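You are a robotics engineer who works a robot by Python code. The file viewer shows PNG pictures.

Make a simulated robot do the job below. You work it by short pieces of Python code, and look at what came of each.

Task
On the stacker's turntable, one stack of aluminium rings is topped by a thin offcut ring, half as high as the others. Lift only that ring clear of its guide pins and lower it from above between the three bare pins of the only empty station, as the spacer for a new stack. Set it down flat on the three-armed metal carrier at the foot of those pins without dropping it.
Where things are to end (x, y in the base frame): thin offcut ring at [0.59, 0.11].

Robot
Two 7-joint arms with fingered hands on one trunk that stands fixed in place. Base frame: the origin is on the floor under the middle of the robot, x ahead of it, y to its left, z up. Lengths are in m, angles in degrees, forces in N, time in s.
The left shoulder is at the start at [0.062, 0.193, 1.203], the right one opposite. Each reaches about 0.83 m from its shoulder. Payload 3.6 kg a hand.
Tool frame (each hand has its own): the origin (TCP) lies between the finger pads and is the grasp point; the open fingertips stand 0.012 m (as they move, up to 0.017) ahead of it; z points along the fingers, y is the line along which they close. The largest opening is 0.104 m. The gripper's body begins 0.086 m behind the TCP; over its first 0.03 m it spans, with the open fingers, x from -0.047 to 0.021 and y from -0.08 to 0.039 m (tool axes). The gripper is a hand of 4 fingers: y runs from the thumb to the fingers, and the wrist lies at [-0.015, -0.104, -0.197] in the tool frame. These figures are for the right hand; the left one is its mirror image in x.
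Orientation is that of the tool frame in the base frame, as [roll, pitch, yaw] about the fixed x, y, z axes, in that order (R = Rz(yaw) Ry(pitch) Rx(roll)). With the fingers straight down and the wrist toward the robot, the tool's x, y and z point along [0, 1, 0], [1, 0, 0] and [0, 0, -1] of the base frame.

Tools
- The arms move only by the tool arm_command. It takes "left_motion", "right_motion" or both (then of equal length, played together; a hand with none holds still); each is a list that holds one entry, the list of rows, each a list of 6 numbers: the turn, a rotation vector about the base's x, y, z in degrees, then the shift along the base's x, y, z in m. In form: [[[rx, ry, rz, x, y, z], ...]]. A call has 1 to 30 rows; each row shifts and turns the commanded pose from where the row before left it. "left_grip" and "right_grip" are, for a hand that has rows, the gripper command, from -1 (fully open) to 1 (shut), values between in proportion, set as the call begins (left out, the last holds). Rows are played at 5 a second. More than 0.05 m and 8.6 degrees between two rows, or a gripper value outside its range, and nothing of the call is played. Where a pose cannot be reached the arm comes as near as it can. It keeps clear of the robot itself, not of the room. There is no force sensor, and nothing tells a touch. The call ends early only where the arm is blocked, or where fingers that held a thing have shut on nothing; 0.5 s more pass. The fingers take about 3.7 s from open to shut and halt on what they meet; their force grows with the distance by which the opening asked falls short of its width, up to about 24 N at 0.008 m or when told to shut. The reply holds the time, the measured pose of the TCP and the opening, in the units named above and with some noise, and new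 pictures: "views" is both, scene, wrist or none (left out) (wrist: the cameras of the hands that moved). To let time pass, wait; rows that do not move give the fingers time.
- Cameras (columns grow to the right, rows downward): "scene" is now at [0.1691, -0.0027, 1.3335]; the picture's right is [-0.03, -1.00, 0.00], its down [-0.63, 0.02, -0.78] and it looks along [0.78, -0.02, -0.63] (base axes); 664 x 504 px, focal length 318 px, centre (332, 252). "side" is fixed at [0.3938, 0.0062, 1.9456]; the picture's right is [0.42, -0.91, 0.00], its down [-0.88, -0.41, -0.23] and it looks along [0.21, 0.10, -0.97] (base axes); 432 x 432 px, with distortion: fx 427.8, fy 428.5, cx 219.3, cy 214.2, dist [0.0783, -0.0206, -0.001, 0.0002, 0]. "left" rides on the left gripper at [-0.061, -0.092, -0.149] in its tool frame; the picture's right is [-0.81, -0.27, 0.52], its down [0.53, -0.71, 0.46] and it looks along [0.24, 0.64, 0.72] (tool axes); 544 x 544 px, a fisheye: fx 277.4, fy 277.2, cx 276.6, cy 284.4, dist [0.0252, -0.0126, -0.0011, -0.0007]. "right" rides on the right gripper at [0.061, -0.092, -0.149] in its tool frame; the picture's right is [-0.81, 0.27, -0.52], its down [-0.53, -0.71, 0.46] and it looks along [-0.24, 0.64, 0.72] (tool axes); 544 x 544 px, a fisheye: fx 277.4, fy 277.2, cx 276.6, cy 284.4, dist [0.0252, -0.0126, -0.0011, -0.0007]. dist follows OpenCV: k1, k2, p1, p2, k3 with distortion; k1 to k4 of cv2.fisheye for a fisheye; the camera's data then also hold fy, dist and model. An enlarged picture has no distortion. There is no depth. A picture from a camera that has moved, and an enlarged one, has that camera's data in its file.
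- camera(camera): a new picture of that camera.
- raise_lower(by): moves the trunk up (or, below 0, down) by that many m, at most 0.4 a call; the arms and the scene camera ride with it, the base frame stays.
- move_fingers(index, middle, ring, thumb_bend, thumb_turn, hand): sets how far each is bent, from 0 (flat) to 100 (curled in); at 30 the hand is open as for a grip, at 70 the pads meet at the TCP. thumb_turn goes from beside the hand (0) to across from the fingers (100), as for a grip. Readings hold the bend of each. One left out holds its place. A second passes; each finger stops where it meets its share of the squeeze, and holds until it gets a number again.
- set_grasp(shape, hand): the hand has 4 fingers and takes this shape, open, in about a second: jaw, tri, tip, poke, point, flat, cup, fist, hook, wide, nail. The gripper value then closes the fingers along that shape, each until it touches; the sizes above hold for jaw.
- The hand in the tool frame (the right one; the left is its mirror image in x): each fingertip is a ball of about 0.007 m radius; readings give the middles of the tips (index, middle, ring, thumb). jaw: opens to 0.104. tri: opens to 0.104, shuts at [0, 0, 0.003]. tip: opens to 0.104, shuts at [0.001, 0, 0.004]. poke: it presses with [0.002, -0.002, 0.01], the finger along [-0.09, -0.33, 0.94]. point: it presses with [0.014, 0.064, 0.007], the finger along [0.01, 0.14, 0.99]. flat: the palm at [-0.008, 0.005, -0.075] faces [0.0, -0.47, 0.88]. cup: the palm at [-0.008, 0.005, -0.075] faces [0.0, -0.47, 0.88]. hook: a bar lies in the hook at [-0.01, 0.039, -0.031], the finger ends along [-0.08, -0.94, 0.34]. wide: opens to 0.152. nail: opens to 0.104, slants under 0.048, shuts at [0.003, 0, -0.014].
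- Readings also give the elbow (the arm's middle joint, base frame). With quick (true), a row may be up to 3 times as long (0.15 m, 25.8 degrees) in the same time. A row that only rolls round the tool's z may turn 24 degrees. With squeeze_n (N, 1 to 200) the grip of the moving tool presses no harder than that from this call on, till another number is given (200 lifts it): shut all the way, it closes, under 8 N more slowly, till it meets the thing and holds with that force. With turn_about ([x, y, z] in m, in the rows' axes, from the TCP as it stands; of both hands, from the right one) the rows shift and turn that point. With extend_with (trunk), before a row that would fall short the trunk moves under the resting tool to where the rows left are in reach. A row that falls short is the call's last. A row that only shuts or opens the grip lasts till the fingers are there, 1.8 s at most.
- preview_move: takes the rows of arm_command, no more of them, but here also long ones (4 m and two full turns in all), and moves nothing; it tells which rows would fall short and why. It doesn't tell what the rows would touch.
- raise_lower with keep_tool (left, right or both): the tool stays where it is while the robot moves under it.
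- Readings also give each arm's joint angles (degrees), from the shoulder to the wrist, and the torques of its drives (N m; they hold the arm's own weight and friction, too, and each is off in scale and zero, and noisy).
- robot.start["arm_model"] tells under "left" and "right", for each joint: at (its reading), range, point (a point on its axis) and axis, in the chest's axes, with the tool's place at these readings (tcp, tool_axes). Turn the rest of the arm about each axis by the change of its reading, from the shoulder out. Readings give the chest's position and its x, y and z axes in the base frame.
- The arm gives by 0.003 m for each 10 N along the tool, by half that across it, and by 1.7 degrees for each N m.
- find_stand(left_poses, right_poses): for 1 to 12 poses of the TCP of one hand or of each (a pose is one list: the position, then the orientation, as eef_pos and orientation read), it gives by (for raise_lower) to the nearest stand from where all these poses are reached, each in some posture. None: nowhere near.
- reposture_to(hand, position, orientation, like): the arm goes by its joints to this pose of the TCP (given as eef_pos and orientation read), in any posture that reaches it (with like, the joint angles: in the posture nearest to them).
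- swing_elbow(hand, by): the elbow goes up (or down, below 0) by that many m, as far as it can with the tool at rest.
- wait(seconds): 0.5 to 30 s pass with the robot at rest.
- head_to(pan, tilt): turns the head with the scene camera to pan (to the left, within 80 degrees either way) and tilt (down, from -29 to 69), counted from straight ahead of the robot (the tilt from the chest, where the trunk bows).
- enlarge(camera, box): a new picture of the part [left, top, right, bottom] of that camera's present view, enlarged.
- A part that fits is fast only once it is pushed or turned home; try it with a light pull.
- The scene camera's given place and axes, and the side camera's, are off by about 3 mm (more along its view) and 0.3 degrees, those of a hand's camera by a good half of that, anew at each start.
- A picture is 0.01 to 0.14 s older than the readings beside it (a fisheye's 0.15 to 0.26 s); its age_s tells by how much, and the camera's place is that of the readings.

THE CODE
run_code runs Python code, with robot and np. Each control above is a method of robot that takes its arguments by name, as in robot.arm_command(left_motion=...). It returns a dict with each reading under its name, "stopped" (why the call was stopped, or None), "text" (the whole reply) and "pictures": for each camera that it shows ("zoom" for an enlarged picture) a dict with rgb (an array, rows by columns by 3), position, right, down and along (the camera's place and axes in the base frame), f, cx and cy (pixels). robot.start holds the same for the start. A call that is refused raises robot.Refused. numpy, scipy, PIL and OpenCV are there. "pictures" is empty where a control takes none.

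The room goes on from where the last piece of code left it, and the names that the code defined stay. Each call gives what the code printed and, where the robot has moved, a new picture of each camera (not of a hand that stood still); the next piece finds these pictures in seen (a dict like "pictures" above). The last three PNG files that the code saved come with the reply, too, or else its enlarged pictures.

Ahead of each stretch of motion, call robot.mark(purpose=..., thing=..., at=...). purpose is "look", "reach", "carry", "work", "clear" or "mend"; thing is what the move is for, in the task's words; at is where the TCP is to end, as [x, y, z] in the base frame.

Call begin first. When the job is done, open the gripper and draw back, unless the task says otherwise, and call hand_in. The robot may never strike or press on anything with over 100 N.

Request:
begin()

```text
The code runs in /workdir/runs/start0.
t: 0.0
left_eef_pos: [0.4793, 0.2857, 1.3553]
left_orientation: [180.0, 0.1, 90.0]
left_finger_gap: 0.1036
left_shape: jaw
left_bend: [30.0, 30.0, 30.0, 30.0, 97.0]
left_fingertips: [[-0.0054, 0.0582, 0.0031], [0.0113, 0.059, 0.0035], [0.0272, 0.0596, -0.0004], [0.0, -0.059, 0.0013]]
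left_joint angles: [8.2, 132.0, 51.0, 85.3, 114.2, -82.2, 27.6]
left_joint torques: [9.48, 6.66, 4.66, -3.18, -0.25, 0.65, -0.06]
left_elbow: [0.1431, 0.4075, 1.4124]
right_eef_pos: [0.3846, -0.1685, 1.3423]
right_orientation: [180.0, 0.1, 89.9]
right_finger_gap: 0.1036
right_shape: jaw
right_bend: [30.0, 30.0, 30.0, 30.0, 97.0]
right_fingertips: [[0.0065, 0.0577, 0.0029], [-0.0105, 0.0588, 0.0034], [-0.0287, 0.0589, -0.0001], [0.0005, -0.0597, 0.0018]]
right_joint angles: [24.8, 139.7, 46.3, 107.5, -54.6, 76.9, -132.3]
right_joint torques: [4.55, 2.79, 2.36, -4.54, -0.47, -0.48, 0.0]
right_elbow: [0.0834, -0.38, 1.4532]
trunk travel left (down, up): [-0.434, 0.102]
chest position: [0.0441, -0.0004, 1.2114]
chest axes: [[0.9055, -0.0002, -0.4243], [0.0002, 1.0, 0.0], [0.4243, -0.0001, 0.9055]]
head pan, tilt: [-1.7, 38.9]
at 0 s; pictures: scene, right, left, side
```

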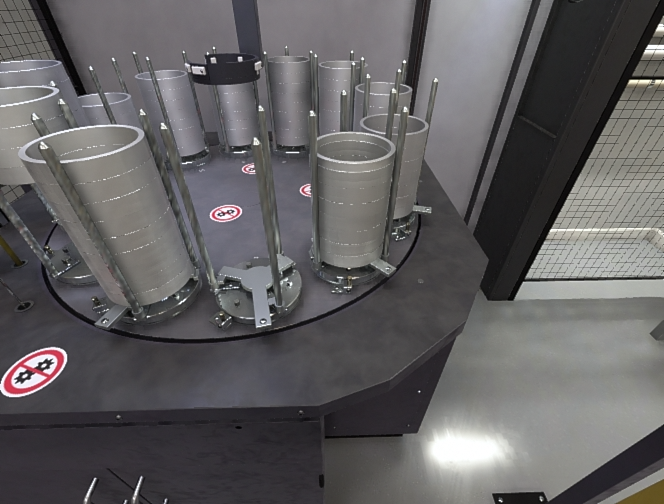

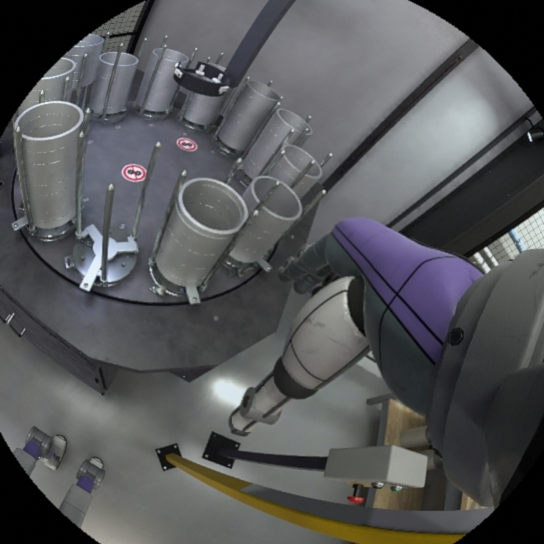

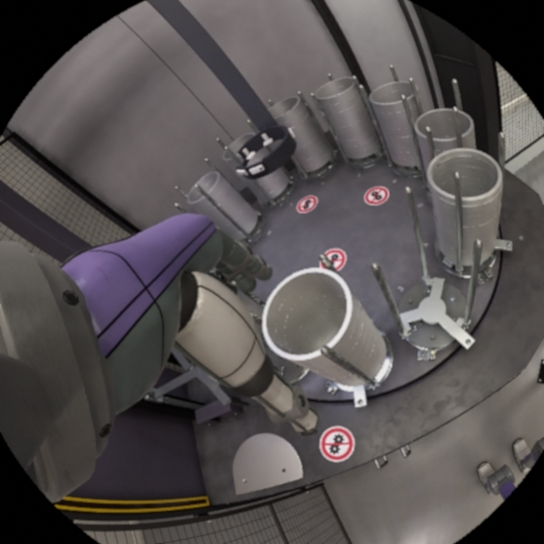

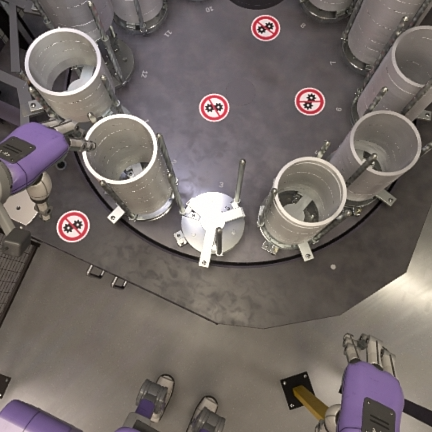

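```python
from PIL import Image
import cv2
print(robot.start.keys())
print(robot.start['arm_model'])
P={}
def zoom(cam,box,name):
    r=robot.enlarge(camera=cam,box=box)
    p=r['pictures']['zoom']; P[name]=p
    Image.fromarray(p['rgb']).save(name+'.png')
    print(name,{k:v for k,v in p.items() if k!='rgb'},p['rgb'].shape)
    return p
zoom('scene',[290,90,420,220],'a')
zoom('scene',[10,90,180,260],'b')
zoom('scene',[200,230,320,350],'c')
```

```text
dict_keys(['stopped', 'text', 't', 'left_eef_pos', 'left_orientation', 'left_finger_gap', 'left_shape', 'left_bend', 'left_fingertips', 'left_joint angles', 'left_joint torques', 'left_elbow', 'right_eef_pos', 'right_orientation', 'right_finger_gap', 'right_shape', 'right_bend', 'right_fingertips', 'right_joint angles', 'right_joint torques', 'right_elbow', 'trunk travel left (down, up)', 'chest position', 'chest axes', 'head pan, tilt', 'pictures', 'arm_model'])
{'left': {'at': [8.17, 132.05, 51.0, 85.32, 114.23, -82.15, 27.57], 'range': [[-66.0, 170.0], [-23.0, 147.0], [-147.0, 147.0], [2.0, 144.0], [-164.0, 164.0], [-115.0, 115.0], [-172.0, 172.0]], 'point': [[0.02, 0.1246, 0.0], [0.02, 0.1926, 0.0], [0.0111, 0.2621, 0.062], [0.0061, 0.4091, 0.2261], [0.051, 0.3897, 0.3095], [0.1551, 0.3, 0.449], [0.2037, 0.3, 0.4233]], 'axis': [[0.0, -1.0, 0.0], [0.9899, 0.0, 0.1421], [0.0952, -0.7426, -0.663], [0.8357, 0.4215, -0.3521], [-0.5314, 0.4582, -0.7125], [-0.2163, -0.8866, -0.4089], [-0.884, 0.0, 0.4676]], 'slides': [False, False, False, False, False, False, False], 'tcp': [0.3334, 0.2849, 0.3148], 'tool_axes': [[-0.0001, 1.0, -0.0003], [0.9054, 0.0002, 0.4246], [0.4246, -0.0002, -0.9054]]}, 'right': {'at': [24.8, 139.68, 46.33, 107.52, -54.6, 76.88, -132.26], 'range': [[-66.0, 170.0], [-23.0, 147.0], [-147.0, 147.0], [2.0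, 144.0], [-164.0, 164.0], [-115.0, 115.0], [-172.0, 172.0]], 'point': [[0.02, -0.1246, 0.0], [0.02, -0.1926, 0.0], [-0.0099, -0.2532, 0.0648], [-0.0672, -0.3784, 0.2368], [-0.0256, -0.3251, 0.3059], [0.0736, -0.184, 0.3985], [0.1223, -0.184, 0.3728]], 'axis': [[0.0, -1.0, 0.0], [-0.9078, 0.0, -0.4194], [-0.3198, -0.647, 0.6922], [-0.844, 0.5265, 0.1022], [0.5069, 0.7207, 0.4729], [-0.346, 0.6726, -0.6541], [0.884, 0.0, -0.4676]], 'slides': [False, False, False, False, False, False, False], 'tcp': [0.252, -0.169, 0.2643], 'tool_axes': [[0.0001, 1.0, 0.0002], [0.9054, -0.0002, 0.4246], [0.4246, 0.0001, -0.9054]]}}
a {'position': array([ 0.1691, -0.0027,  1.3335]), 'right': array([-0.0306, -0.9995,  0.    ]), 'down': array([-0.6271,  0.0192, -0.7787]), 'along': array([ 0.7783, -0.0238, -0.6274]), 'f': 1231.5, 'cx': 242.8, 'cy': 628.1, 'age_s': 0.027} (504, 664, 3)
b {'position': array([ 0.1691, -0.0027,  1.3335]), 'right': array([-0.0306, -0.9995,  0.    ]), 'down': array([-0.6271,  0.0192, -0.7787]), 'along': array([ 0.7783, -0.0238, -0.6274]), 'f': 941.7, 'cx': 984.3, 'cy': 480.3, 'age_s': 0.027} (504, 664, 3)
c {'position': array([ 0.1691, -0.0027,  1.3335]), 'right': array([-0.0306, -0.9995,  0.    ]), 'down': array([-0.6271,  0.0192, -0.7787]), 'along': array([ 0.7783, -0.0238, -0.6274]), 'f': 1334.1, 'cx': 634.4, 'cy': 92.4, 'age_s': 0.027} (504, 664, 3)
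at 0 s; pictures: a.png, b.png, c.png
```

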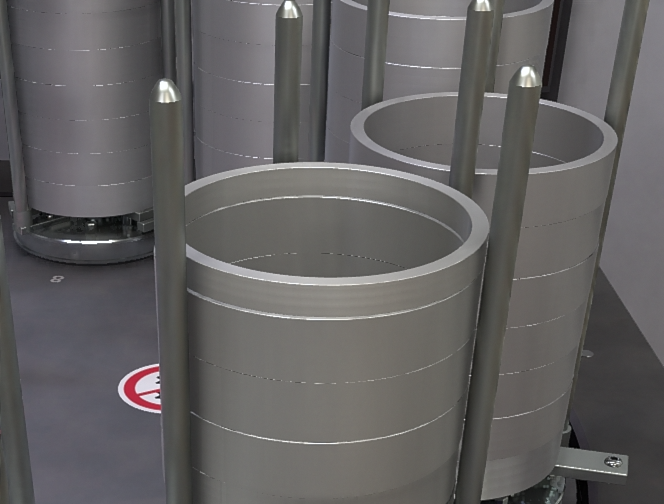

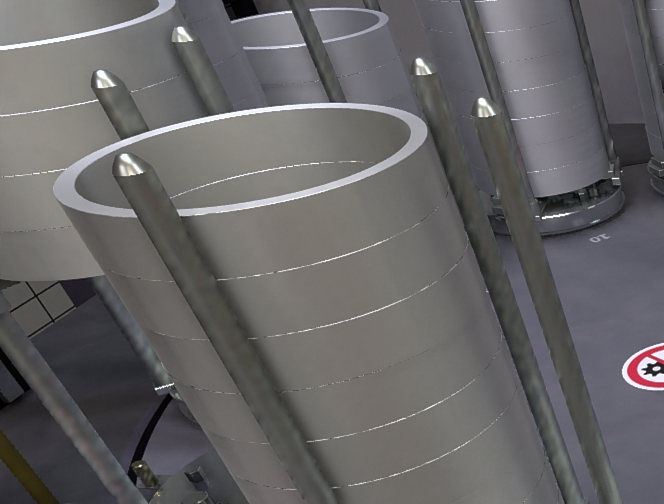

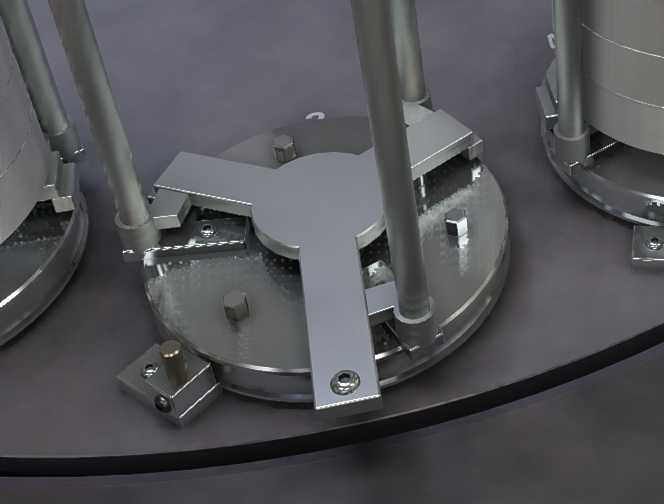

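```python
zoom('side',[255,135,375,265],'sa')
zoom('side',[150,135,280,275],'sc')
zoom('scene',[150,90,290,200],'d')
for k,p in robot.start['pictures'].items(): print(k,{a:b for a,b in p.items() if a!='rgb'})
```

```text
sa {'position': array([0.3938, 0.0062, 1.9456]), 'right': array([ 0.4168, -0.909 ,  0.    ]), 'down': array([-0.8845, -0.4056, -0.2303]), 'along': array([ 0.2093,  0.096 , -0.9731]), 'f': 1428.3, 'cx': -100.7, 'cy': 262.8, 'age_s': 0.051} (432, 432, 3)
sc {'position': array([0.3938, 0.0062, 1.9456]), 'right': array([ 0.4168, -0.909 ,  0.    ]), 'down': array([-0.8845, -0.4056, -0.2303]), 'along': array([ 0.2093,  0.096 , -0.9731]), 'f': 1325.7, 'cx': 229.2, 'cy': 244.1, 'age_s': 0.051} (432, 432, 3)
d {'position': array([ 0.1691, -0.0027,  1.3335]), 'right': array([-0.0306, -0.9995,  0.    ]), 'down': array([-0.6271,  0.0192, -0.7787]), 'along': array([ 0.7783, -0.0238, -0.6274]), 'f': 1455.4, 'cx': 845.2, 'cy': 742.3, 'age_s': 0.027} (504, 664, 3)
scene {'position': array([ 0.1691, -0.0027,  1.3335]), 'right': array([-0.0306, -0.9995,  0.    ]), 'down': array([-0.6271,  0.0192, -0.7787]), 'along': array([ 0.7783, -0.0238, -0.6274]), 'f': 317.6, 'cx': 332.0, 'cy': 252.0, 'age_s': 0.027}
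right {'position': array([ 0.2932, -0.1072,  1.4929]), 'right': array([ 0.2745, -0.8108,  0.517 ]), 'down': array([-0.7141, -0.532 , -0.4551]), 'along': array([ 0.6441, -0.2442, -0.7249]), 'f': 277.4, 'cx': 276.6, 'cy': 284.4, 'fy': 277.2, 'dist': array([ 0.0252, -0.0126, -0.0011, -0.0007]), 'model': 'fisheye', 'age_s': 0.218}
left {'position': array([0.3882, 0.2231, 1.5051]), 'right': array([-0.2751, -0.8099, -0.5179]), 'down': array([-0.7116,  0.5339, -0.4568]), 'along': array([ 0.6466,  0.2429, -0.7233]), 'f': 277.4, 'cx': 276.6, 'cy': 284.4, 'fy': 277.2, 'dist': array([ 0.0252, -0.0126, -0.0011, -0.0007]), 'model': 'fisheye', 'age_s': 0.224}
side {'position': array([0.3938, 0.0062, 1.9456]), 'right': array([ 0.4168, -0.909 ,  0.    ]), 'down': array([-0.8845, -0.4056, -0.2303]), 'along': array([ 0.2093,  0.096 , -0.9731]), 'f': 427.8, 'cx': 219.3, 'cy': 214.2, 'fy': 428.5, 'dist': array([ 0.0783, -0.0206, -0.001 ,  0.0002,  0.    ]), 'model': 'radial', 'age_s': 0.051}
at 0 s; pictures: sa.png, sc.png, d.png
```

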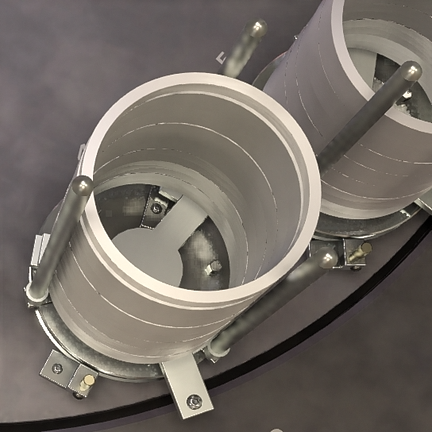

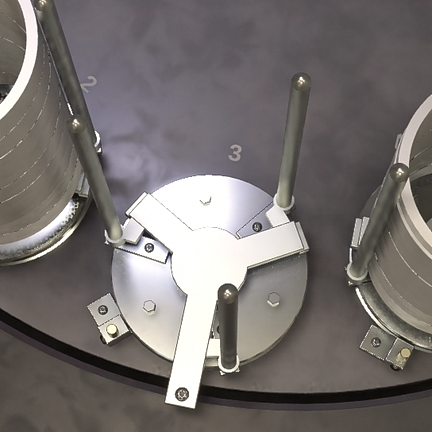

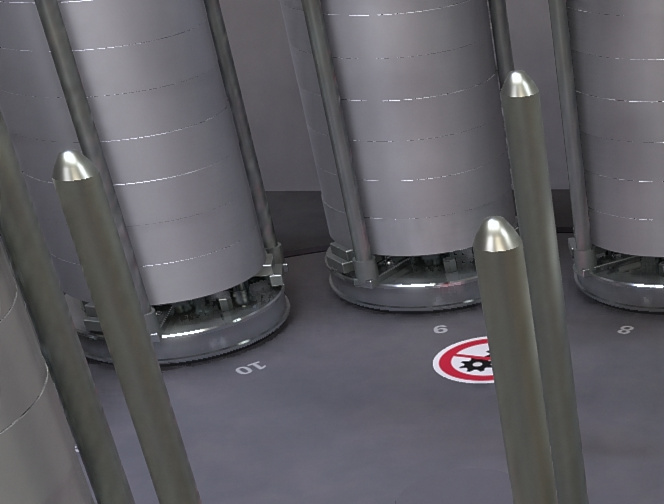

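```python
zoom('right',[155,145,285,275],'ra')
zoom('right',[50,130,200,300],'rc')
zoom('left',[360,170,510,360],'lc')
```

```text
ra {'position': array([ 0.2932, -0.1072,  1.4929]), 'right': array([ 0.2745, -0.8108,  0.517 ]), 'down': array([-0.7141, -0.532 , -0.4551]), 'along': array([ 0.6441, -0.2442, -0.7249]), 'f': 983.3, 'cx': 507.2, 'cy': 577.0, 'age_s': 0.218} (544, 544, 3)
rc {'position': array([ 0.2932, -0.1072,  1.4929]), 'right': array([ 0.2745, -0.8108,  0.517 ]), 'down': array([-0.7141, -0.532 , -0.4551]), 'along': array([ 0.6441, -0.2442, -0.7249]), 'f': 576.7, 'cx': 707.2, 'cy': 492.1, 'age_s': 0.218} (544, 544, 3)
lc {'position': array([0.3882, 0.2231, 1.5051]), 'right': array([-0.2751, -0.8099, -0.5179]), 'down': array([-0.7116,  0.5339, -0.4568]), 'along': array([ 0.6466,  0.2429, -0.7233]), 'f': 569.1, 'cx': -156.6, 'cy': 333.6, 'age_s': 0.224} (544, 544, 3)
at 0 s; pictures: ra.png, rc.png, lc.png
```

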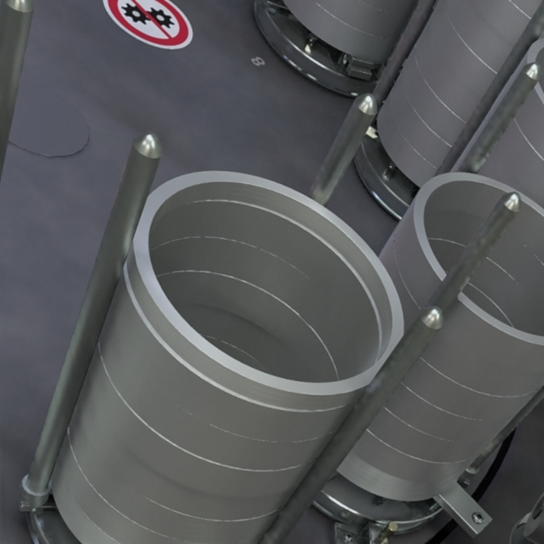

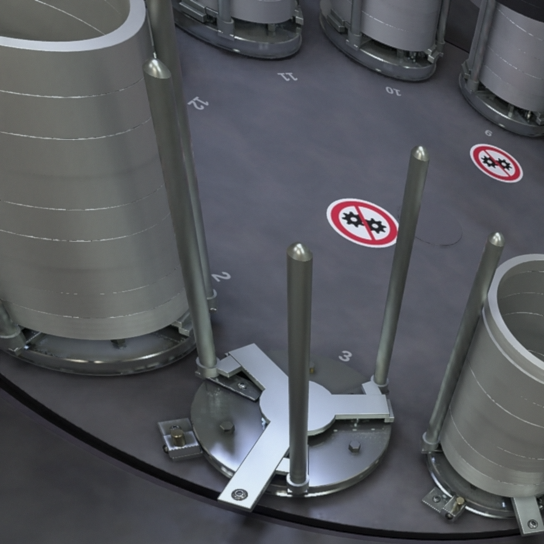

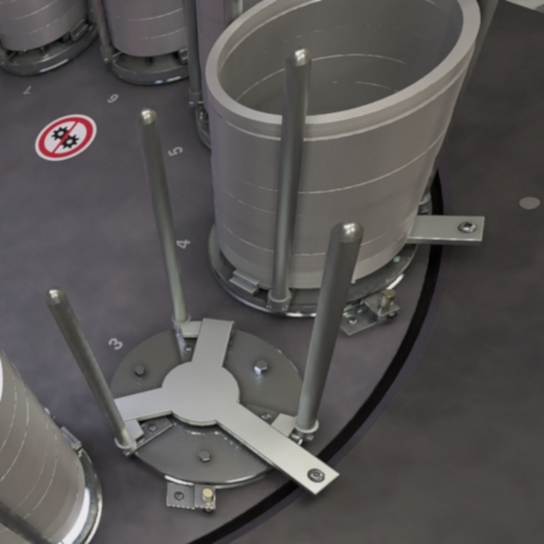

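```python
from scipy.optimize import least_squares
from scipy.spatial.transform import Rotation as Rot
np.set_printoptions(precision=4,suppress=True,linewidth=150)
def ray(p,u,v):
    d=p['along']+p['right']*(u-p['cx'])/p['f']+p['down']*(v-p['cy'])/p['f']
    return p['position'],d/np.linalg.norm(d)
def proj(p,X):
    d=np.asarray(X)-p['position']
    return np.stack([p['cx']+p['f']*(d@p['right'])/(d@p['along']),p['cy']+p['f']*(d@p['down'])/(d@p['along'])],-1)
def tri(obs):
    A=np.zeros((3,3));b=np.zeros(3);rs=[]
    for n,u,v in obs:
        o,d=ray(P[n],u,v);M=np.eye(3)-np.outer(d,d);A+=M;b+=M@o;rs.append((o,M))
    X=np.linalg.solve(A,b)
    return X,np.array([np.linalg.norm(M@(X-o)) for o,M in rs])
def onz(n,u,v,z):
    o,d=ray(P[n],u,v);return o+d*(z-o[2])/d[2]
pts={
'S_left':[('a',165,80),('sa',83,181),('ra',150,137),('rc',498,235),('lc',301,51),('sc',402,168)],
'S_far':[('a',289,0),('sa',260,24),('ra',369,96)],
'S_near':[('a',527,67),('sa',330,257),('ra',436,311)],
'T_left':[('d',69,152),('sc',75,122),('rc',155,62),('lc',54,292),('b',483,98)],
'T_far':[('d',517,72),('sc',302,77),('rc',421,148),('lc',147,112)],
'T_near':[('d',495,218),('sc',228,289),('rc',299,246),('lc',351,226)],
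'screw':[('c',345,381),('sc',182,394),('rc',240,494),('lc',316,474)],
'armc1':[('c',314,403),('sc',165,403),('rc',219,497),('lc',315,491)],
'armc2':[('c',380,396),('sc',195,408),('rc',249,508),('lc',339,473)],
}
T={}
for k,o in pts.items():
    T[k],e=tri(o);print(k,T[k],e)
def circ(a):
    a=np.array(a)[:,:2];s=np.linalg.lstsq(np.c_[2*a,np.ones(len(a))],(a**2).sum(1),rcond=None)[0]
    return s[:2],np.sqrt(s[2]+s[:2]@s[:2])
for s in 'ST':
    c,r=circ([T[s+'_'+k] for k in ['left','far','near']]);print(s,c,r,[np.degrees(np.arctan2(*(T[s+'_'+k][:2]-c)[::-1])) for k in ['left','far','near']])
```

```text
S_left [0.6353 0.0079 1.2113] [0.0033 0.0016 0.0009 0.0012 0.0027 0.0014]
S_far [ 0.7582 -0.0434  1.211 ] [0.0027 0.0023 0.0017]
S_near [ 0.6512 -0.1252  1.2105] [0.0028 0.0025 0.0019]
T_left [0.5833 0.1923 1.2113] [0.0028 0.0029 0.0032 0.0033 0.0024]
T_far [0.6627 0.0827 1.2114] [0.0033 0.0018 0.0016 0.0024]
T_near [0.5295 0.0691 1.211 ] [0.003  0.0018 0.0016 0.0021]
screw [0.4926 0.0913 0.9409] [0.0044 0.0043 0.0027 0.0037]
armc1 [0.4817 0.1003 0.9422] [0.0048 0.0051 0.0031 0.0042]
armc2 [0.4868 0.0783 0.9391] [0.0041 0.0042 0.0022 0.0038]
S [ 0.6816 -0.0541] 0.07733761501930003 [np.float64(126.791480396946), np.float64(7.936610798811256), np.float64(-113.12461122528418)]
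T [0.5921 0.1151] 0.07765945796443034 [np.float64(96.49967551630877), np.float64(-24.616530131095946), np.float64(-143.71216850190987)]
at 0 s; pictures: none, as the robot has not moved
```

```python
outer={'a':[(488,230),(316,162),(400,172),(250,168),(200,179),(320,287),(400,280),(250,279),(200,262),(450,262),(460,193)],
'sa':[(195,72),(321,195),(205,303),(110,109),(280,104),(290,264),(122,271)],
'ra':[(215,171),(133,244),(404,325),(310,396),(200,349),(330,210),(160,186)]}
inner={'a':[(472,228),(316,167),(320,277),(250,269),(400,269)],
'sa':[(195,84),(309,193),(205,291),(94,180)],
'ra':[(220,181),(148,243),(392,318),(310,383)]}
def cres(x,fixr=None):
    r=[]
    for S,R in ((outer,x[3]),(inner,x[4])):
        for n,l in S.items():
            th=np.linspace(0,2*np.pi,2000);C=proj(P[n],np.c_[x[0]+R*np.cos(th),x[1]+R*np.sin(th),np.full(2000,x[2])])
            for u,v in l:
                q=onz(n,u,v,x[2]);r.append(np.linalg.norm(C-[u,v],axis=1).min()*np.sign(np.linalg.norm(q[:2]-x[:2])-R))
    return r
s=least_squares(cres,[.68,-.054,1.14,.069,.061],diff_step=1e-3);print(s.x,np.round(s.fun,1))
def over(n,circs,ptsl=(),sc=2,out=None):
    im=cv2.resize(P[n]['rgb'],None,fx=sc,fy=sc,interpolation=cv2.INTER_CUBIC).copy()
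    for (x,y,z,R) in circs:
        th=np.linspace(0,2*np.pi,120);C=proj(P[n],np.c_[x+R*np.cos(th),y+R*np.sin(th),np.full(120,z)])
        for u,v in C: cv2.circle(im,(int(round(u*sc)),int(round(v*sc))),1,(255,0,0),-1)
    for X in ptsl:
        u,v=proj(P[n],X);cv2.circle(im,(int(round(u*sc)),int(round(v*sc))),3,(0,255,0),-1)
    Image.fromarray(im).save(out or ('o_'+n+'.png'))
x=s.x
for n in ['a','sa','ra']: over(n,[(*x[:3],x[3]),(*x[:3],x[4]),(x[0],x[1],x[2]-.014,x[3])])
```

```text
[ 0.685  -0.0541  1.1415  0.0698  0.0628] [-4.6 -0.4 -2.7 -0.8  2.1  3.7  1.2  4.1  2.8 -3.7 -3.9 -3.1  2.   5.3 -3.3 -1.2  1.2  3.7  3.5 -4.1  4.2 -1.5 -5.6  5.7  0.9 -3.5 -0.4  1.3  2.5
 -1.4 -3.9  2.1  5.3 -1.3  4.2 -3.3  4.4 -2.4]
at 0 s; pictures: o_a.png, o_sa.png, o_ra.png
```

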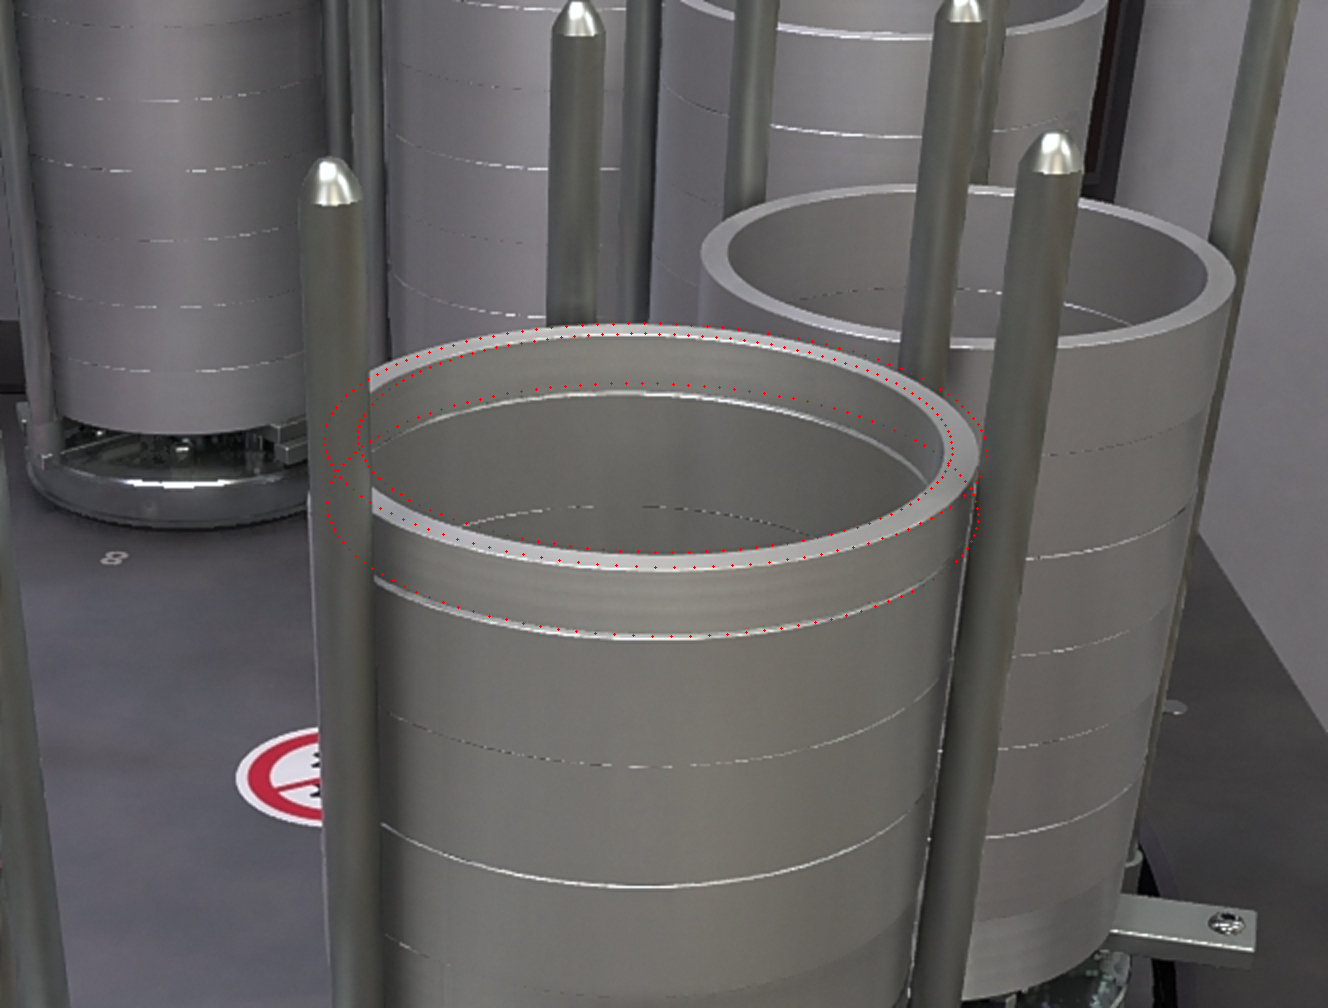

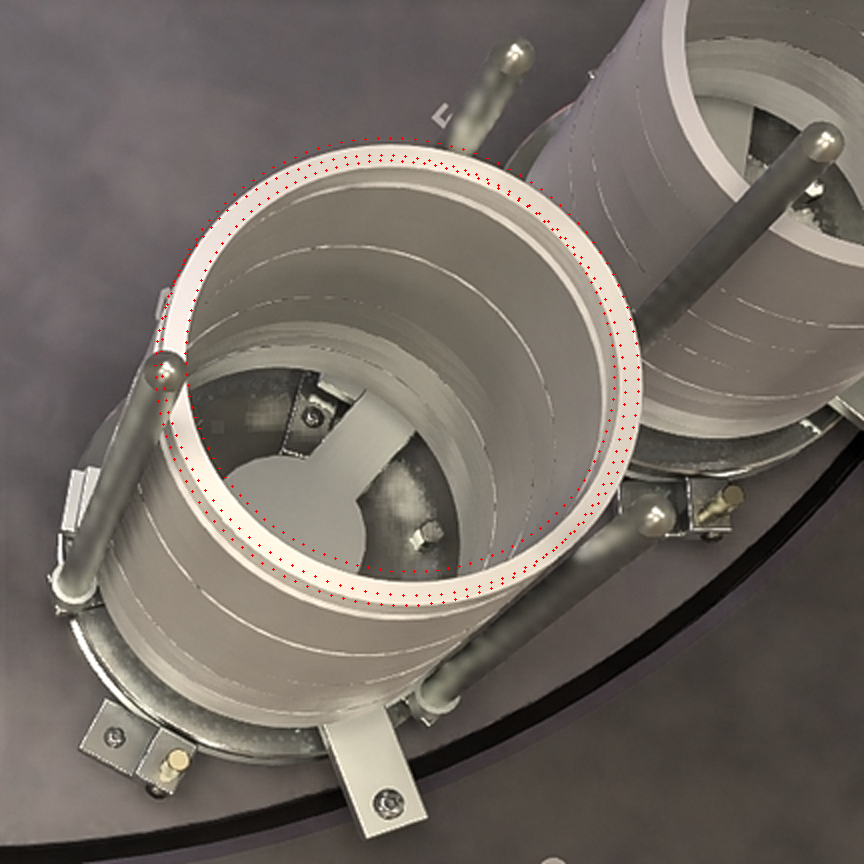

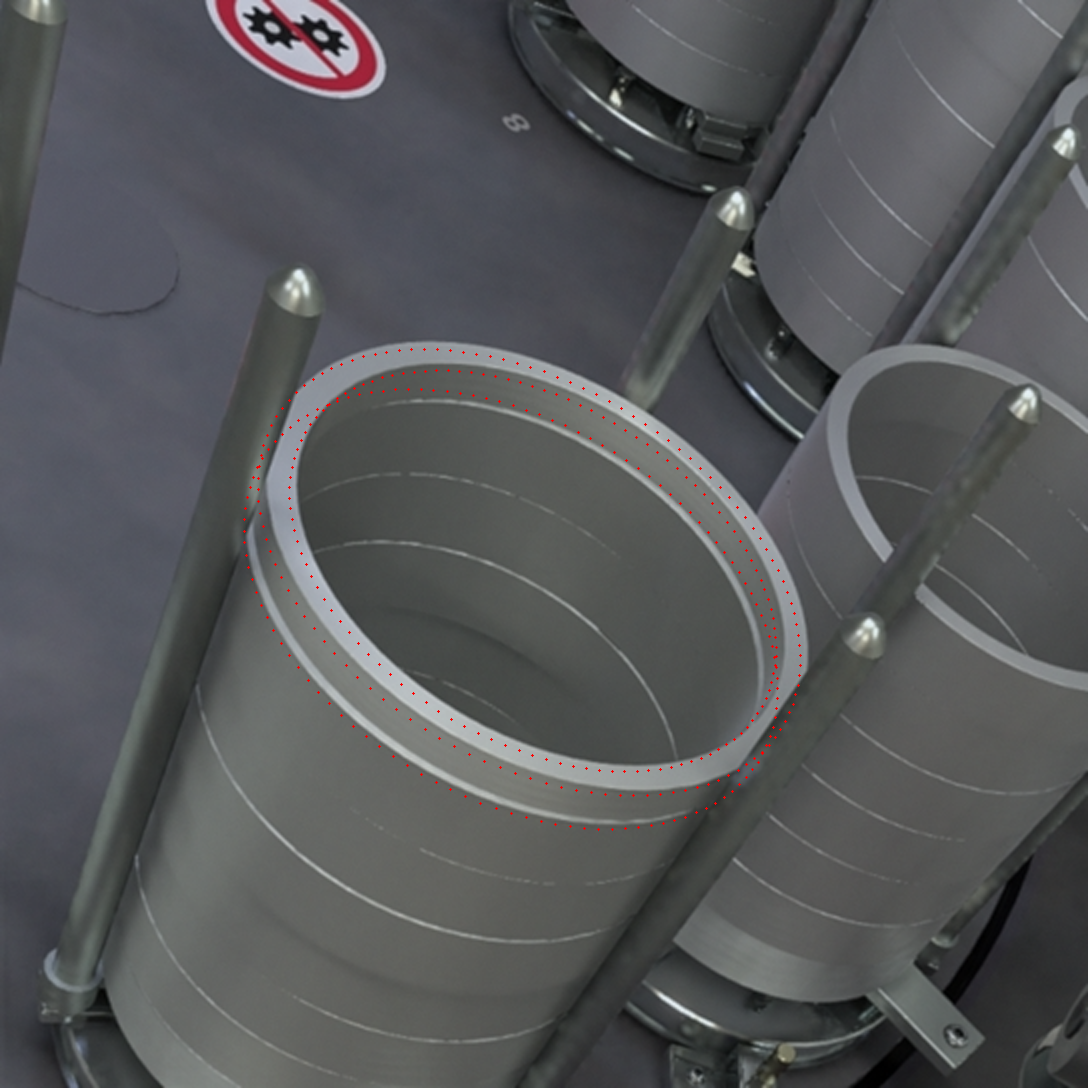

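```python
zoom('left',[190,210,340,450],'lf')
zoom('side',[0,100,120,260],'sl')
zoom('side',[320,320,432,432],'sr')
camof={'a':'scene','b':'scene','c':'scene','d':'scene','sa':'side','sc':'side','ra':'right','rc':'right','lc':'left'}
cams=['scene','side','right','left']
def corr(p,c):
    # c: shift and turn in the camera's own axes
    A=np.stack([p['right'],p['down'],p['along']],1);A2=A@Rot.from_rotvec(c[3:]).as_matrix()
    q=dict(p);q['position']=p['position']+A@c[:3];q['right'],q['down'],q['along']=A2.T;return q
def circ_res(p,uv,c,R,nrm=(0,0,1)):
    nrm=np.array(nrm,float);nrm/=np.linalg.norm(nrm);e1=np.cross([0,1,0],nrm);e1/=np.linalg.norm(e1);e2=np.cross(nrm,e1)
    th=np.linspace(0,2*np.pi,721);C=proj(p,np.asarray(c)+R*(np.outer(np.cos(th),e1)+np.outer(np.sin(th),e2)))
    out=[]
    for q in uv:
        i=np.linalg.norm((C[:-1]+C[1:])/2-q,axis=1).argmin();t=C[i+1]-C[i];t/=np.linalg.norm(t);d=q-C[i];out.append(t[0]*d[1]-t[1]*d[0])
    return out
keys=list(pts)
def ba(x):
    cc={c:x[6*i:6*i+6] for i,c in enumerate(cams)};X=x[24:24+3*len(keys)].reshape(-1,3);g=x[-5:]
    Q={n:corr(P[n],cc[c]) for n,c in camof.items()};r=[]
    for c in cams:
        k=1 if c in('scene','side') else .6
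        r+=list(cc[c][:3]/(k*np.array([.0018,.0018,.003])))+list(cc[c][3:]/(k*np.radians(.2)))
    for k,Xk in zip(keys,X):
        for n,u,v in pts[k]: r+=list((proj(Q[n],Xk)-[u,v])/1.5)
    for S,R in ((outer,g[3]),(inner,g[4])):
        for n,l in S.items(): r+=circ_res(Q[n],np.array(l,float),g[:3],R)
    return np.array(r)
x0=np.r_[np.zeros(24),np.concatenate([T[k] for k in keys]),s.x]
sb=least_squares(ba,x0,loss='soft_l1',x_scale=1e-3)
CC={c:sb.x[6*i:6*i+6] for i,c in enumerate(cams)}
for c in cams: print(c,CC[c][:3],np.degrees(CC[c][3:]))
T2=dict(zip(keys,sb.x[24:-5].reshape(-1,3)));print(T2);print(sb.x[-5:],np.sqrt((sb.fun**2).mean()))
for s_ in 'ST':
    c,r=circ([T2[s_+'_'+k] for k in ['left','far','near']]);print(s_,c,r,[np.degrees(np.arctan2(*(T2[s_+'_'+k][:2]-c)[::-1])) for k in ['left','far','near']])
cov=np.linalg.inv(sb.jac.T@sb.jac);print(np.sqrt(np.diag(cov))[-8:])
```

```text
lf {'position': array([0.3882, 0.2231, 1.5051]), 'right': array([-0.2751, -0.8099, -0.5179]), 'down': array([-0.7116,  0.5339, -0.4568]), 'along': array([ 0.6466,  0.2429, -0.7233]), 'f': 553.4, 'cx': 300.2, 'cy': 156.5, 'age_s': 0.224} (544, 544, 3)
sl {'position': array([0.3938, 0.0062, 1.9456]), 'right': array([ 0.4168, -0.909 ,  0.    ]), 'down': array([-0.8845, -0.4056, -0.2303]), 'along': array([ 0.2093,  0.096 , -0.9731]), 'f': 1166.6, 'cx': 589.8, 'cy': 307.6, 'age_s': 0.051} (432, 432, 3)
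sr {'position': array([0.3938, 0.0062, 1.9456]), 'right': array([ 0.4168, -0.909 ,  0.    ]), 'down': array([-0.8845, -0.4056, -0.2303]), 'along': array([ 0.2093,  0.096 , -0.9731]), 'f': 1685.2, 'cx': -388.6, 'cy': -407.8, 'age_s': 0.051} (432, 432, 3)
scene [ 0.0013 -0.0008  0.0029] [ 0.1962  0.225  -0.0693]
side [0.0004 0.0001 0.0008] [0.3099 0.0152 0.0628]
right [ 0.0001 -0.     -0.0012] [-0.0712 -0.033  -0.0004]
left [-0.0002  0.0006  0.0005] [-0.2002  0.0129  0.0069]
{'S_left': array([0.6379, 0.0081, 1.2101]), 'S_far': array([ 0.7615, -0.0439,  1.2107]), 'S_near': array([ 0.654 , -0.1257,  1.2101]), 'T_left': array([0.5859, 0.192 , 1.2102]), 'T_far': array([0.6653, 0.0828, 1.2102]), 'T_near': array([0.5309, 0.069 , 1.2102]), 'screw': array([0.4945, 0.0914, 0.9394]), 'armc1': array([0.4838, 0.1007, 0.9405]), 'armc2': array([0.4888, 0.0782, 0.9374])}
[ 0.687  -0.0546  1.1422  0.0703  0.0633] 0.7310300145027553
S [ 0.6844 -0.0542] 0.07773782643668047 [np.float64(126.74290185611922), np.float64(7.602449079366305), np.float64(-113.07657704159543)]
T [0.5941 0.1145] 0.07788036196571846 [np.float64(96.05371395037889), np.float64(-24.07025534229504), np.float64(-144.25048918106936)]
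[0.002  0.0013 0.0037 0.0023 0.0012 0.0023 0.0004 0.0004]
at 0 s; pictures: lf.png, sl.png, sr.png
```

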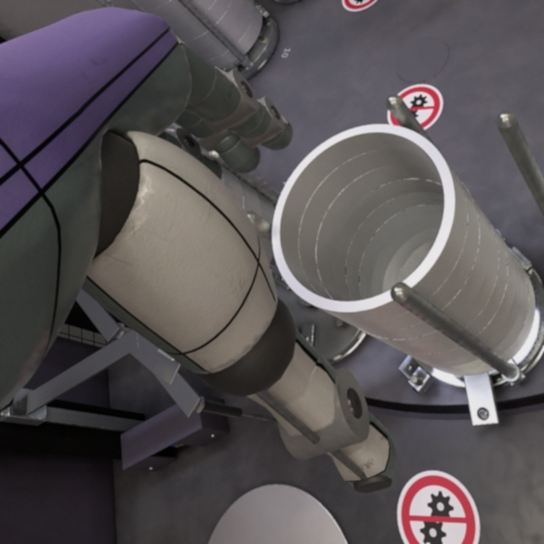

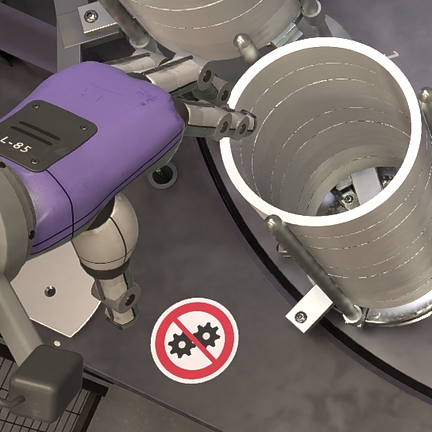

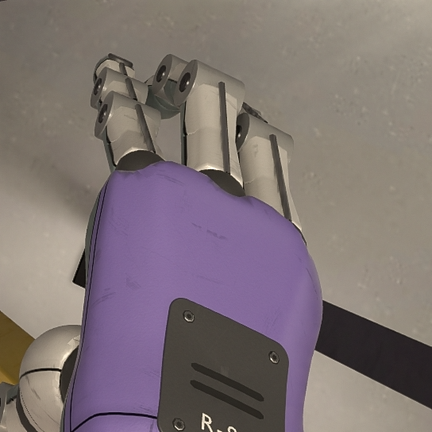

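```python
R0=Rot.from_euler('xyz',[180,0,90],degrees=True)
def ori(head,tilt):
    # head: heading of tool y; tilt: tool y raised
    return Rot.from_euler('z',head,degrees=True)*Rot.from_euler('y',-tilt,degrees=True)*R0
print(ori(7,10).as_matrix(),ori(7,10).as_euler('xyz',degrees=True))
cur=[np.array(robot.start['left_eef_pos']),Rot.from_euler('xyz',robot.start['left_orientation'],degrees=True)]
def rows_of(poses,st=None):
    p,R=st or cur;rows=[]
    for q,Q in poses:
        rows.append([float(v) for v in np.r_[(Q*R.inv()).as_rotvec(degrees=True),np.array(q)-p]]);p,R=np.array(q),Q
    return rows
G=ori(10,10);H=ori(-19,10)
way=[([.6205,-.066,1.26],G),([.6205,-.066,1.14],G),([.6205,-.066,1.26],G),([.531,.136,1.26],H),([.531,.136,1.15],H),([.531,.136,1.05],H),([.531,.136,.95],H)]
r=robot.preview_move(left_motion=[rows_of(way)]);print(r['text']);print(r.keys())
zoom('scene',[325,145,385,200],'a2')
```

```text
[[-0.1219  0.9775  0.1724]
 [ 0.9925  0.12    0.0212]
 [ 0.      0.1736 -0.9848]] [170.   0.  97.]
left hand would fall short: row 1, 2, 3, 4 (row 1: joint 2 at its end (1 is at the shoulder); short by 0.204 m and 7.0 degrees; another posture of the arm reaches the last pose; with extend_with the robot looks for a place from which the rows are in reach)
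left fingertips at the last pose, as now bent (base frame): [[0.584, 0.111, 0.956], [0.591, 0.127, 0.956], [0.596, 0.142, 0.96], [0.477, 0.154, 0.937]]
dict_keys(['stopped', 'text', 'left hand would fall short', 'left fingertips at the last pose, as now bent (base frame)', 'pictures'])
a2 {'position': array([ 0.1691, -0.0027,  1.3335]), 'right': array([-0.0306, -0.9995,  0.    ]), 'down': array([-0.6271,  0.0192, -0.7787]), 'along': array([ 0.7783, -0.0238, -0.6274]), 'f': 2910.8, 'cx': 121.2, 'cy': 980.5, 'age_s': 0.027} (504, 664, 3)
at 0 s; pictures: scene, side, a2.png
```

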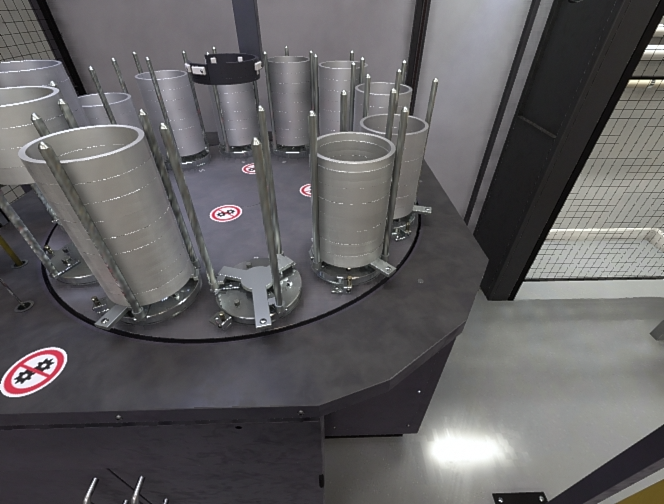

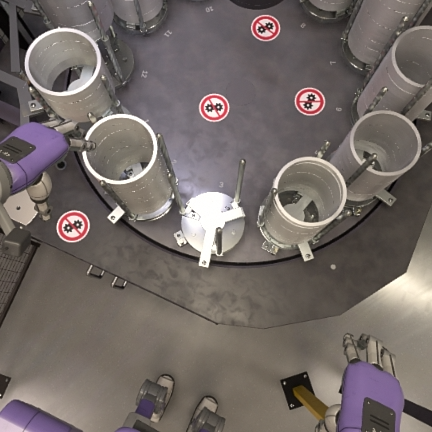

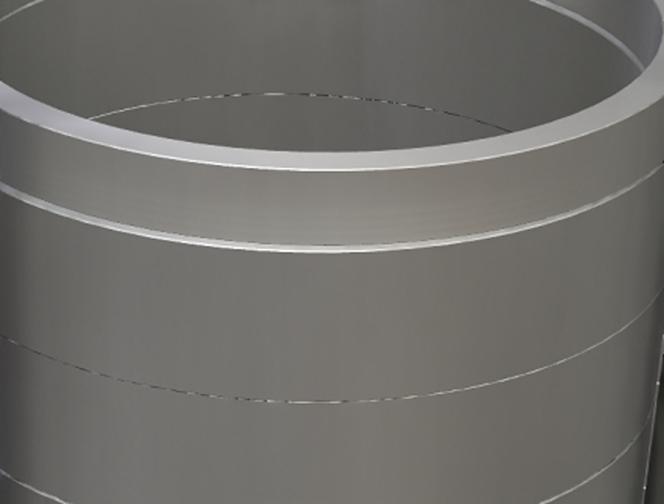

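```python
Qa=corr(P['a2'],CC['scene'])
for nm,v,R in [('top',171,.0703),('bot',245,.0703),('led',252,.0725),('next',402,.0725)]:
    o,d=ray(Qa,320,v);c=np.array([.687,-.0546])
    t=np.roots([d[:2]@d[:2],2*d[:2]@(o[:2]-c),(o[:2]-c)@(o[:2]-c)-R*R]).min();print(nm,o+t*d)
AM=robot.start['arm_model'];CP=np.array(robot.start['chest position']);CA=np.array(robot.start['chest axes']).T
def fk(h,q,CP=CP,CA=CA):
    m=AM[h];Rm=np.eye(3);t=np.zeros(3);ps=[]
    for i in range(7):
        a=np.array(m['axis'][i]);p=np.array(m['point'][i]);ps.append(CP+CA@(Rm@p+t))
        Ri=Rot.from_rotvec(a/np.linalg.norm(a)*np.radians(q[i]-m['at'][i])).as_matrix()
        t=Rm@(p-Ri@p)+t;Rm=Rm@Ri
    return CP+CA@(Rm@np.array(m['tcp'])+t),Rot.from_matrix(CA@Rm@np.array(m['tool_axes']).T),np.array(ps)
for h in ['left','right']:
    p,R,ps=fk(h,robot.start[h+'_joint angles']);print(p,R.as_euler('xyz',degrees=True));print(ps)
curR=[np.array(robot.start['right_eef_pos']),Rot.from_euler('xyz',robot.start['right_orientation'],degrees=True)]
print(robot.preview_move(right_motion=[rows_of(way,curR)])['text'])
def ik(h,p,R,q0,w=1e-4):
    lo,hi=np.array(AM[h]['range']).T;q0=np.clip(q0,lo+1,hi-1)
    def f(q):
        a,B,_=fk(h,q);return np.r_[a-p,.3*(B*R.inv()).as_rotvec(),w*np.radians(q-q0)]
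    s=least_squares(f,q0,bounds=(lo,hi),max_nfev=60);return s.x,np.linalg.norm(s.fun[:6])
rng=np.random.default_rng(0)
for p,R in [way[0],way[1],way[3],way[6]]:
    print(p);L=[]
    for i in range(14):
        lo,hi=np.array(AM['left']['range']).T
        q,e=ik('left',np.array(p),R,rng.uniform(lo,hi))
        if e<1e-3:L.append(np.r_[np.round(q),fk('left',q)[2][3]])
    print(np.array(sorted(L,key=lambda a:a[-1])))
```

```text
top [ 0.6168 -0.0513  1.1418]
bot [ 0.6168 -0.0519  1.1292]
led [ 0.6146 -0.0517  1.129 ]
next [ 0.6145 -0.0529  1.102 ]
[0.4795 0.2849 1.3551] [179.9742   0.0482  90.0783]
[[0.0622 0.1242 1.2029]
 [0.0622 0.1922 1.2029]
 [0.0805 0.2617 1.2628]
 [0.1455 0.4089 1.4134]
 [0.2215 0.3896 1.4699]
 [0.3749 0.3    1.5523]
 [0.408  0.3    1.5084]]
[ 0.3845 -0.1697  1.3438] [-179.9957    0.0346   89.9684]
[[ 0.0622 -0.125   1.2029]
 [ 0.0622 -0.193   1.2029]
 [ 0.0626 -0.2536  1.2743]
 [ 0.0837 -0.3787  1.4544]
 [ 0.1507 -0.3255  1.4993]
 [ 0.2799 -0.1845  1.541 ]
 [ 0.3131 -0.1845  1.4971]]
right hand would fall short: row 1, 2, 3, 4, 5, 6, 7 (row 1: joint 2 at its end (1 is at the shoulder); short by 0.046 m and 2.0 degrees; another posture of the arm reaches the last pose; with extend_with the robot looks for a place from which the rows are in reach)
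right fingertips at the last pose, as now bent (base frame): [[0.588, 0.123, 0.958], [0.583, 0.106, 0.957], [0.577, 0.09, 0.961], [0.476, 0.154, 0.939]]
[0.6205, -0.066, 1.26]
[[ 138.       -1.      -79.       59.       60.      -94.       66.        0.3468    0.1572    1.3295]
 [ 143.       -1.      -88.       59.     -111.       89.     -112.        0.3374    0.1598    1.3492]
 [ 146.       -1.      -93.       59.     -106.       86.     -111.        0.3313    0.1597    1.3602]
 [ 153.       -2.     -106.       59.       86.      -79.       70.        0.3141    0.1547    1.3856]
 [ 161.       -5.     -122.       59.      103.      -69.       69.        0.288     0.1379    1.4133]]
[0.6205, -0.066, 1.14]
[[  91.      -22.      -23.       75.      -19.     -105.       33.        0.3321    0.0624    1.1107]
 [  95.      -14.      -34.       75.       -4.     -107.       43.        0.3511    0.0986    1.1255]
 [ 118.        3.      -72.       75.       41.      -97.       72.        0.3743    0.1785    1.2281]
 [ 125.        4.      -83.       75.     -128.       91.     -102.        0.3698    0.1861    1.2628]
 [ 133.        4.      -95.       75.     -118.       84.      -98.        0.3603    0.1868    1.2993]
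 [ 150.       -1.     -119.       75.       83.      -67.       88.        0.3268    0.1632    1.3683]]
[0.531, 0.136, 1.26]
[[ 113.       36.      -38.      104.       66.     -103.       33.        0.325     0.3625    1.2145]
 [ -64.      140.      136.      104.       70.      -99.       35.        0.3155    0.375     1.2284]
 [ 128.       46.      -62.      104.       78.      -88.       38.        0.2877    0.3995    1.2692]
 [ 130.       47.      -64.      104.       79.      -86.       38.        0.2838    0.4018    1.2748]
 [ -30.      130.       89.      104.      -90.       72.     -140.        0.2455    0.4116    1.3313]
 [ 162.       48.     -107.      104.      -84.       63.     -141.        0.2232    0.4073    1.3643]
 [   5.      143.       39.      104.      -64.       42.     -148.        0.1723    0.3652    1.4399]
 [   9.      147.       33.      104.      123.      -38.       28.        0.162     0.3489    1.4552]]
[0.531, 0.136, 0.95]
[[  46.        4.       -2.      120.     -163.       94.      172.        0.2011    0.2142    0.9229]
 [  47.       -9.        6.      120.        8.      -97.      -21.        0.2022    0.1491    0.9259]
 [  50.      -23.       17.      120.       -2.      -98.      -37.        0.2082    0.0781    0.9502]
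 [ 121.       55.     -112.      120.     -142.       47.     -109.        0.264     0.4318    1.2124]
 [ 123.       54.     -115.      120.       38.      -46.       72.        0.2655    0.4301    1.2191]
 [ -38.      135.       40.      120.       30.      -36.       94.        0.2817    0.3979    1.2906]
 [ 143.       44.     -141.      120.       29.      -36.       95.        0.2826    0.3954    1.2943]
 [ -28.      147.       25.      120.       17.      -31.      118.        0.2935    0.3519    1.3415]]
at 0 s; pictures: scene, side
```

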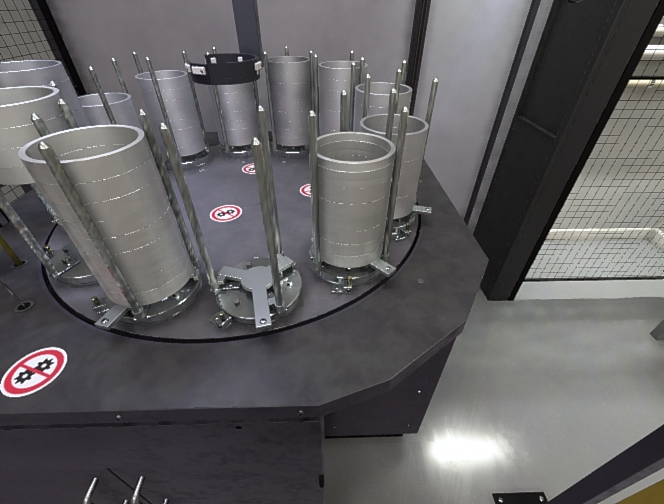

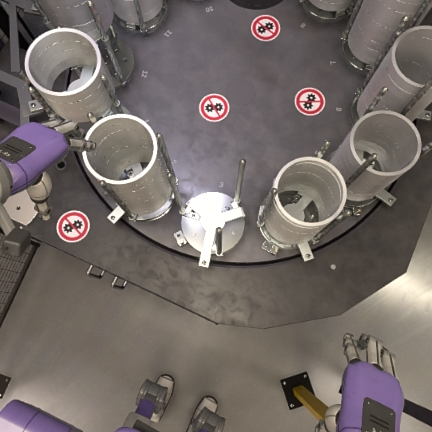

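```python
HEAD=8;TILT=10
G=ori(HEAD,TILT);C0=np.array([.6865,-.0546])
u=np.array([np.cos(np.radians(HEAD)),np.sin(np.radians(HEAD))])
gp=C0-.0665*u;print(gp)
pre=np.r_[gp-0.005*u,1.29]
q0=np.array(robot.start['left_joint angles'])
for seed in ([140,0,-80,59,60,-92,66],[148,-1,-93,59,74,-86,69]):
    q1,e=ik('left',pre,G,np.array(seed,float));print(q1,e)
    for t in np.linspace(0,1,11):
        p,R,ps=fk('left',q0+(q1-q0)*t);print(round(t,1),p,np.round(R.as_euler('xyz',degrees=True)),ps[3],ps[5])
q=q1
for p,R in [(np.r_[gp,1.14],G),(np.r_[gp,1.26],G)]+way[3:]:
    q,e=ik('left',np.array(p),R,q);print(np.round(q),round(e,4),fk('left',q)[2][[3,5]].ravel())
```

```text
[ 0.6206 -0.0639]
[141.4269  -1.5899 -78.1964  56.2487  63.0418 -93.3461  61.461 ] 1.2469032491163752e-08
0.0 [0.4795 0.2849 1.3551] [180.   0.  90.] [0.1455 0.4089 1.4134] [0.3749 0.3    1.5523]
0.1 [0.453  0.4149 1.352 ] [177.  12. 107.] [0.0956 0.4574 1.3665] [0.3283 0.4329 1.5368]
0.2 [0.4318 0.5043 1.3004] [-179.   24.  120.] [0.0724 0.4899 1.3002] [0.2974 0.5371 1.4761]
0.3 [0.4396 0.5382 1.2224] [-169.   34.  131.] [0.0821 0.5038 1.2294] [0.3039 0.597  1.3902]
0.4 [0.4807 0.5136 1.1491] [-157.   40.  138.] [0.1227 0.4979 1.1701] [0.3533 0.604  1.3093]
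0.5 [0.541  0.4393 1.1056] [-147.   42.  139.] [0.1852 0.4725 1.1359] [0.432  0.5577 1.2609]
0.6 [0.5985 0.3324 1.1009] [-145.   41.  133.] [0.2551 0.4294 1.1341] [0.5136 0.4654 1.2593]
0.7 [0.6356 0.2136 1.1283] [-150.   36.  121.] [0.3162 0.3718 1.1645] [0.5698 0.3404 1.3004]
0.8 [0.647  0.1016 1.1744] [-160.   27.  109.] [0.3547 0.3036 1.2191] [0.582  0.1993 1.3648]
0.9 [0.6379 0.0079 1.2289] [-173.   14.  100.] [0.3624 0.2298 1.2847] [0.5472 0.0584 1.427 ]
1.0 [ 0.6157 -0.0646  1.29  ] [170.   0.  98.] [0.3384 0.1549 1.3462] [ 0.4778 -0.0687  1.4661]
[148.2464  -0.9781 -91.5475  56.2467  76.2528 -86.4183  64.0262] 1.1634573111594575e-08
0.0 [0.4795 0.2849 1.3551] [180.   0.  90.] [0.1455 0.4089 1.4134] [0.3749 0.3    1.5523]
0.1 [0.4531 0.4134 1.3505] [178.  13. 107.] [0.094  0.4575 1.3666] [0.3285 0.4353 1.5349]
0.2 [0.4341 0.499  1.2977] [-178.   27.  120.] [0.0708 0.49   1.3   ] [0.2988 0.5401 1.4711]
0.3 [0.4458 0.5268 1.2206] [-167.   38.  131.] [0.0818 0.5038 1.2293] [0.3088 0.5975 1.3827]
0.4 [0.4906 0.4944 1.1515] [-154.   44.  139.] [0.125  0.4976 1.1719] [0.3627 0.599  1.3023]
0.5 [0.5514 0.4121 1.1145] [-144.   46.  140.] [0.1896 0.4719 1.1416] [0.444  0.5455 1.2583]
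0.6 [0.6046 0.2994 1.1153] [-142.   44.  132.] [0.2598 0.4285 1.1456] [0.5239 0.4468 1.2629]
0.7 [0.6342 0.1794 1.1437] [-148.   39.  119.] [0.3187 0.371  1.1823] [0.5741 0.3186 1.3082]
0.8 [0.6394 0.0725 1.1851] [-159.   29.  107.] [0.3525 0.3035 1.2423] [0.5795 0.1795 1.3722]
0.9 [ 0.6303 -0.0093  1.2323] [-173.   15.   99.] [0.3539 0.2308 1.3109] [0.5422 0.0463 1.4303]
1.0 [ 0.6157 -0.0646  1.29  ] [170.   0.  98.] [0.3235 0.1576 1.3725] [ 0.4778 -0.0687  1.4661]
[136.   5. -99.  77.  66. -80.  82.] 0.0 [ 0.3559  0.1921  1.3124  0.4828 -0.068   1.3161]
[142.   1. -86.  61.  68. -89.  66.] 0.0 [ 0.3399  0.1671  1.346   0.4828 -0.068   1.4361]
[138.  49. -75. 104.  83. -81.  39.] 0.0 [0.2689 0.4082 1.2968 0.4063 0.1949 1.4361]
[125.  55. -78. 117.  71. -72.  46.] 0.0 [0.2611 0.4311 1.2429 0.4063 0.1949 1.3261]
[113.  58. -83. 121.  56. -63.  52.] 0.0 [0.2542 0.4398 1.2001 0.4063 0.1949 1.2261]
[101.  57. -88. 120.  40. -55.  58.] 0.0 [0.2513 0.4376 1.1557 0.4063 0.1949 1.1261]
at 0 s; pictures: none, as the robot has not moved
```

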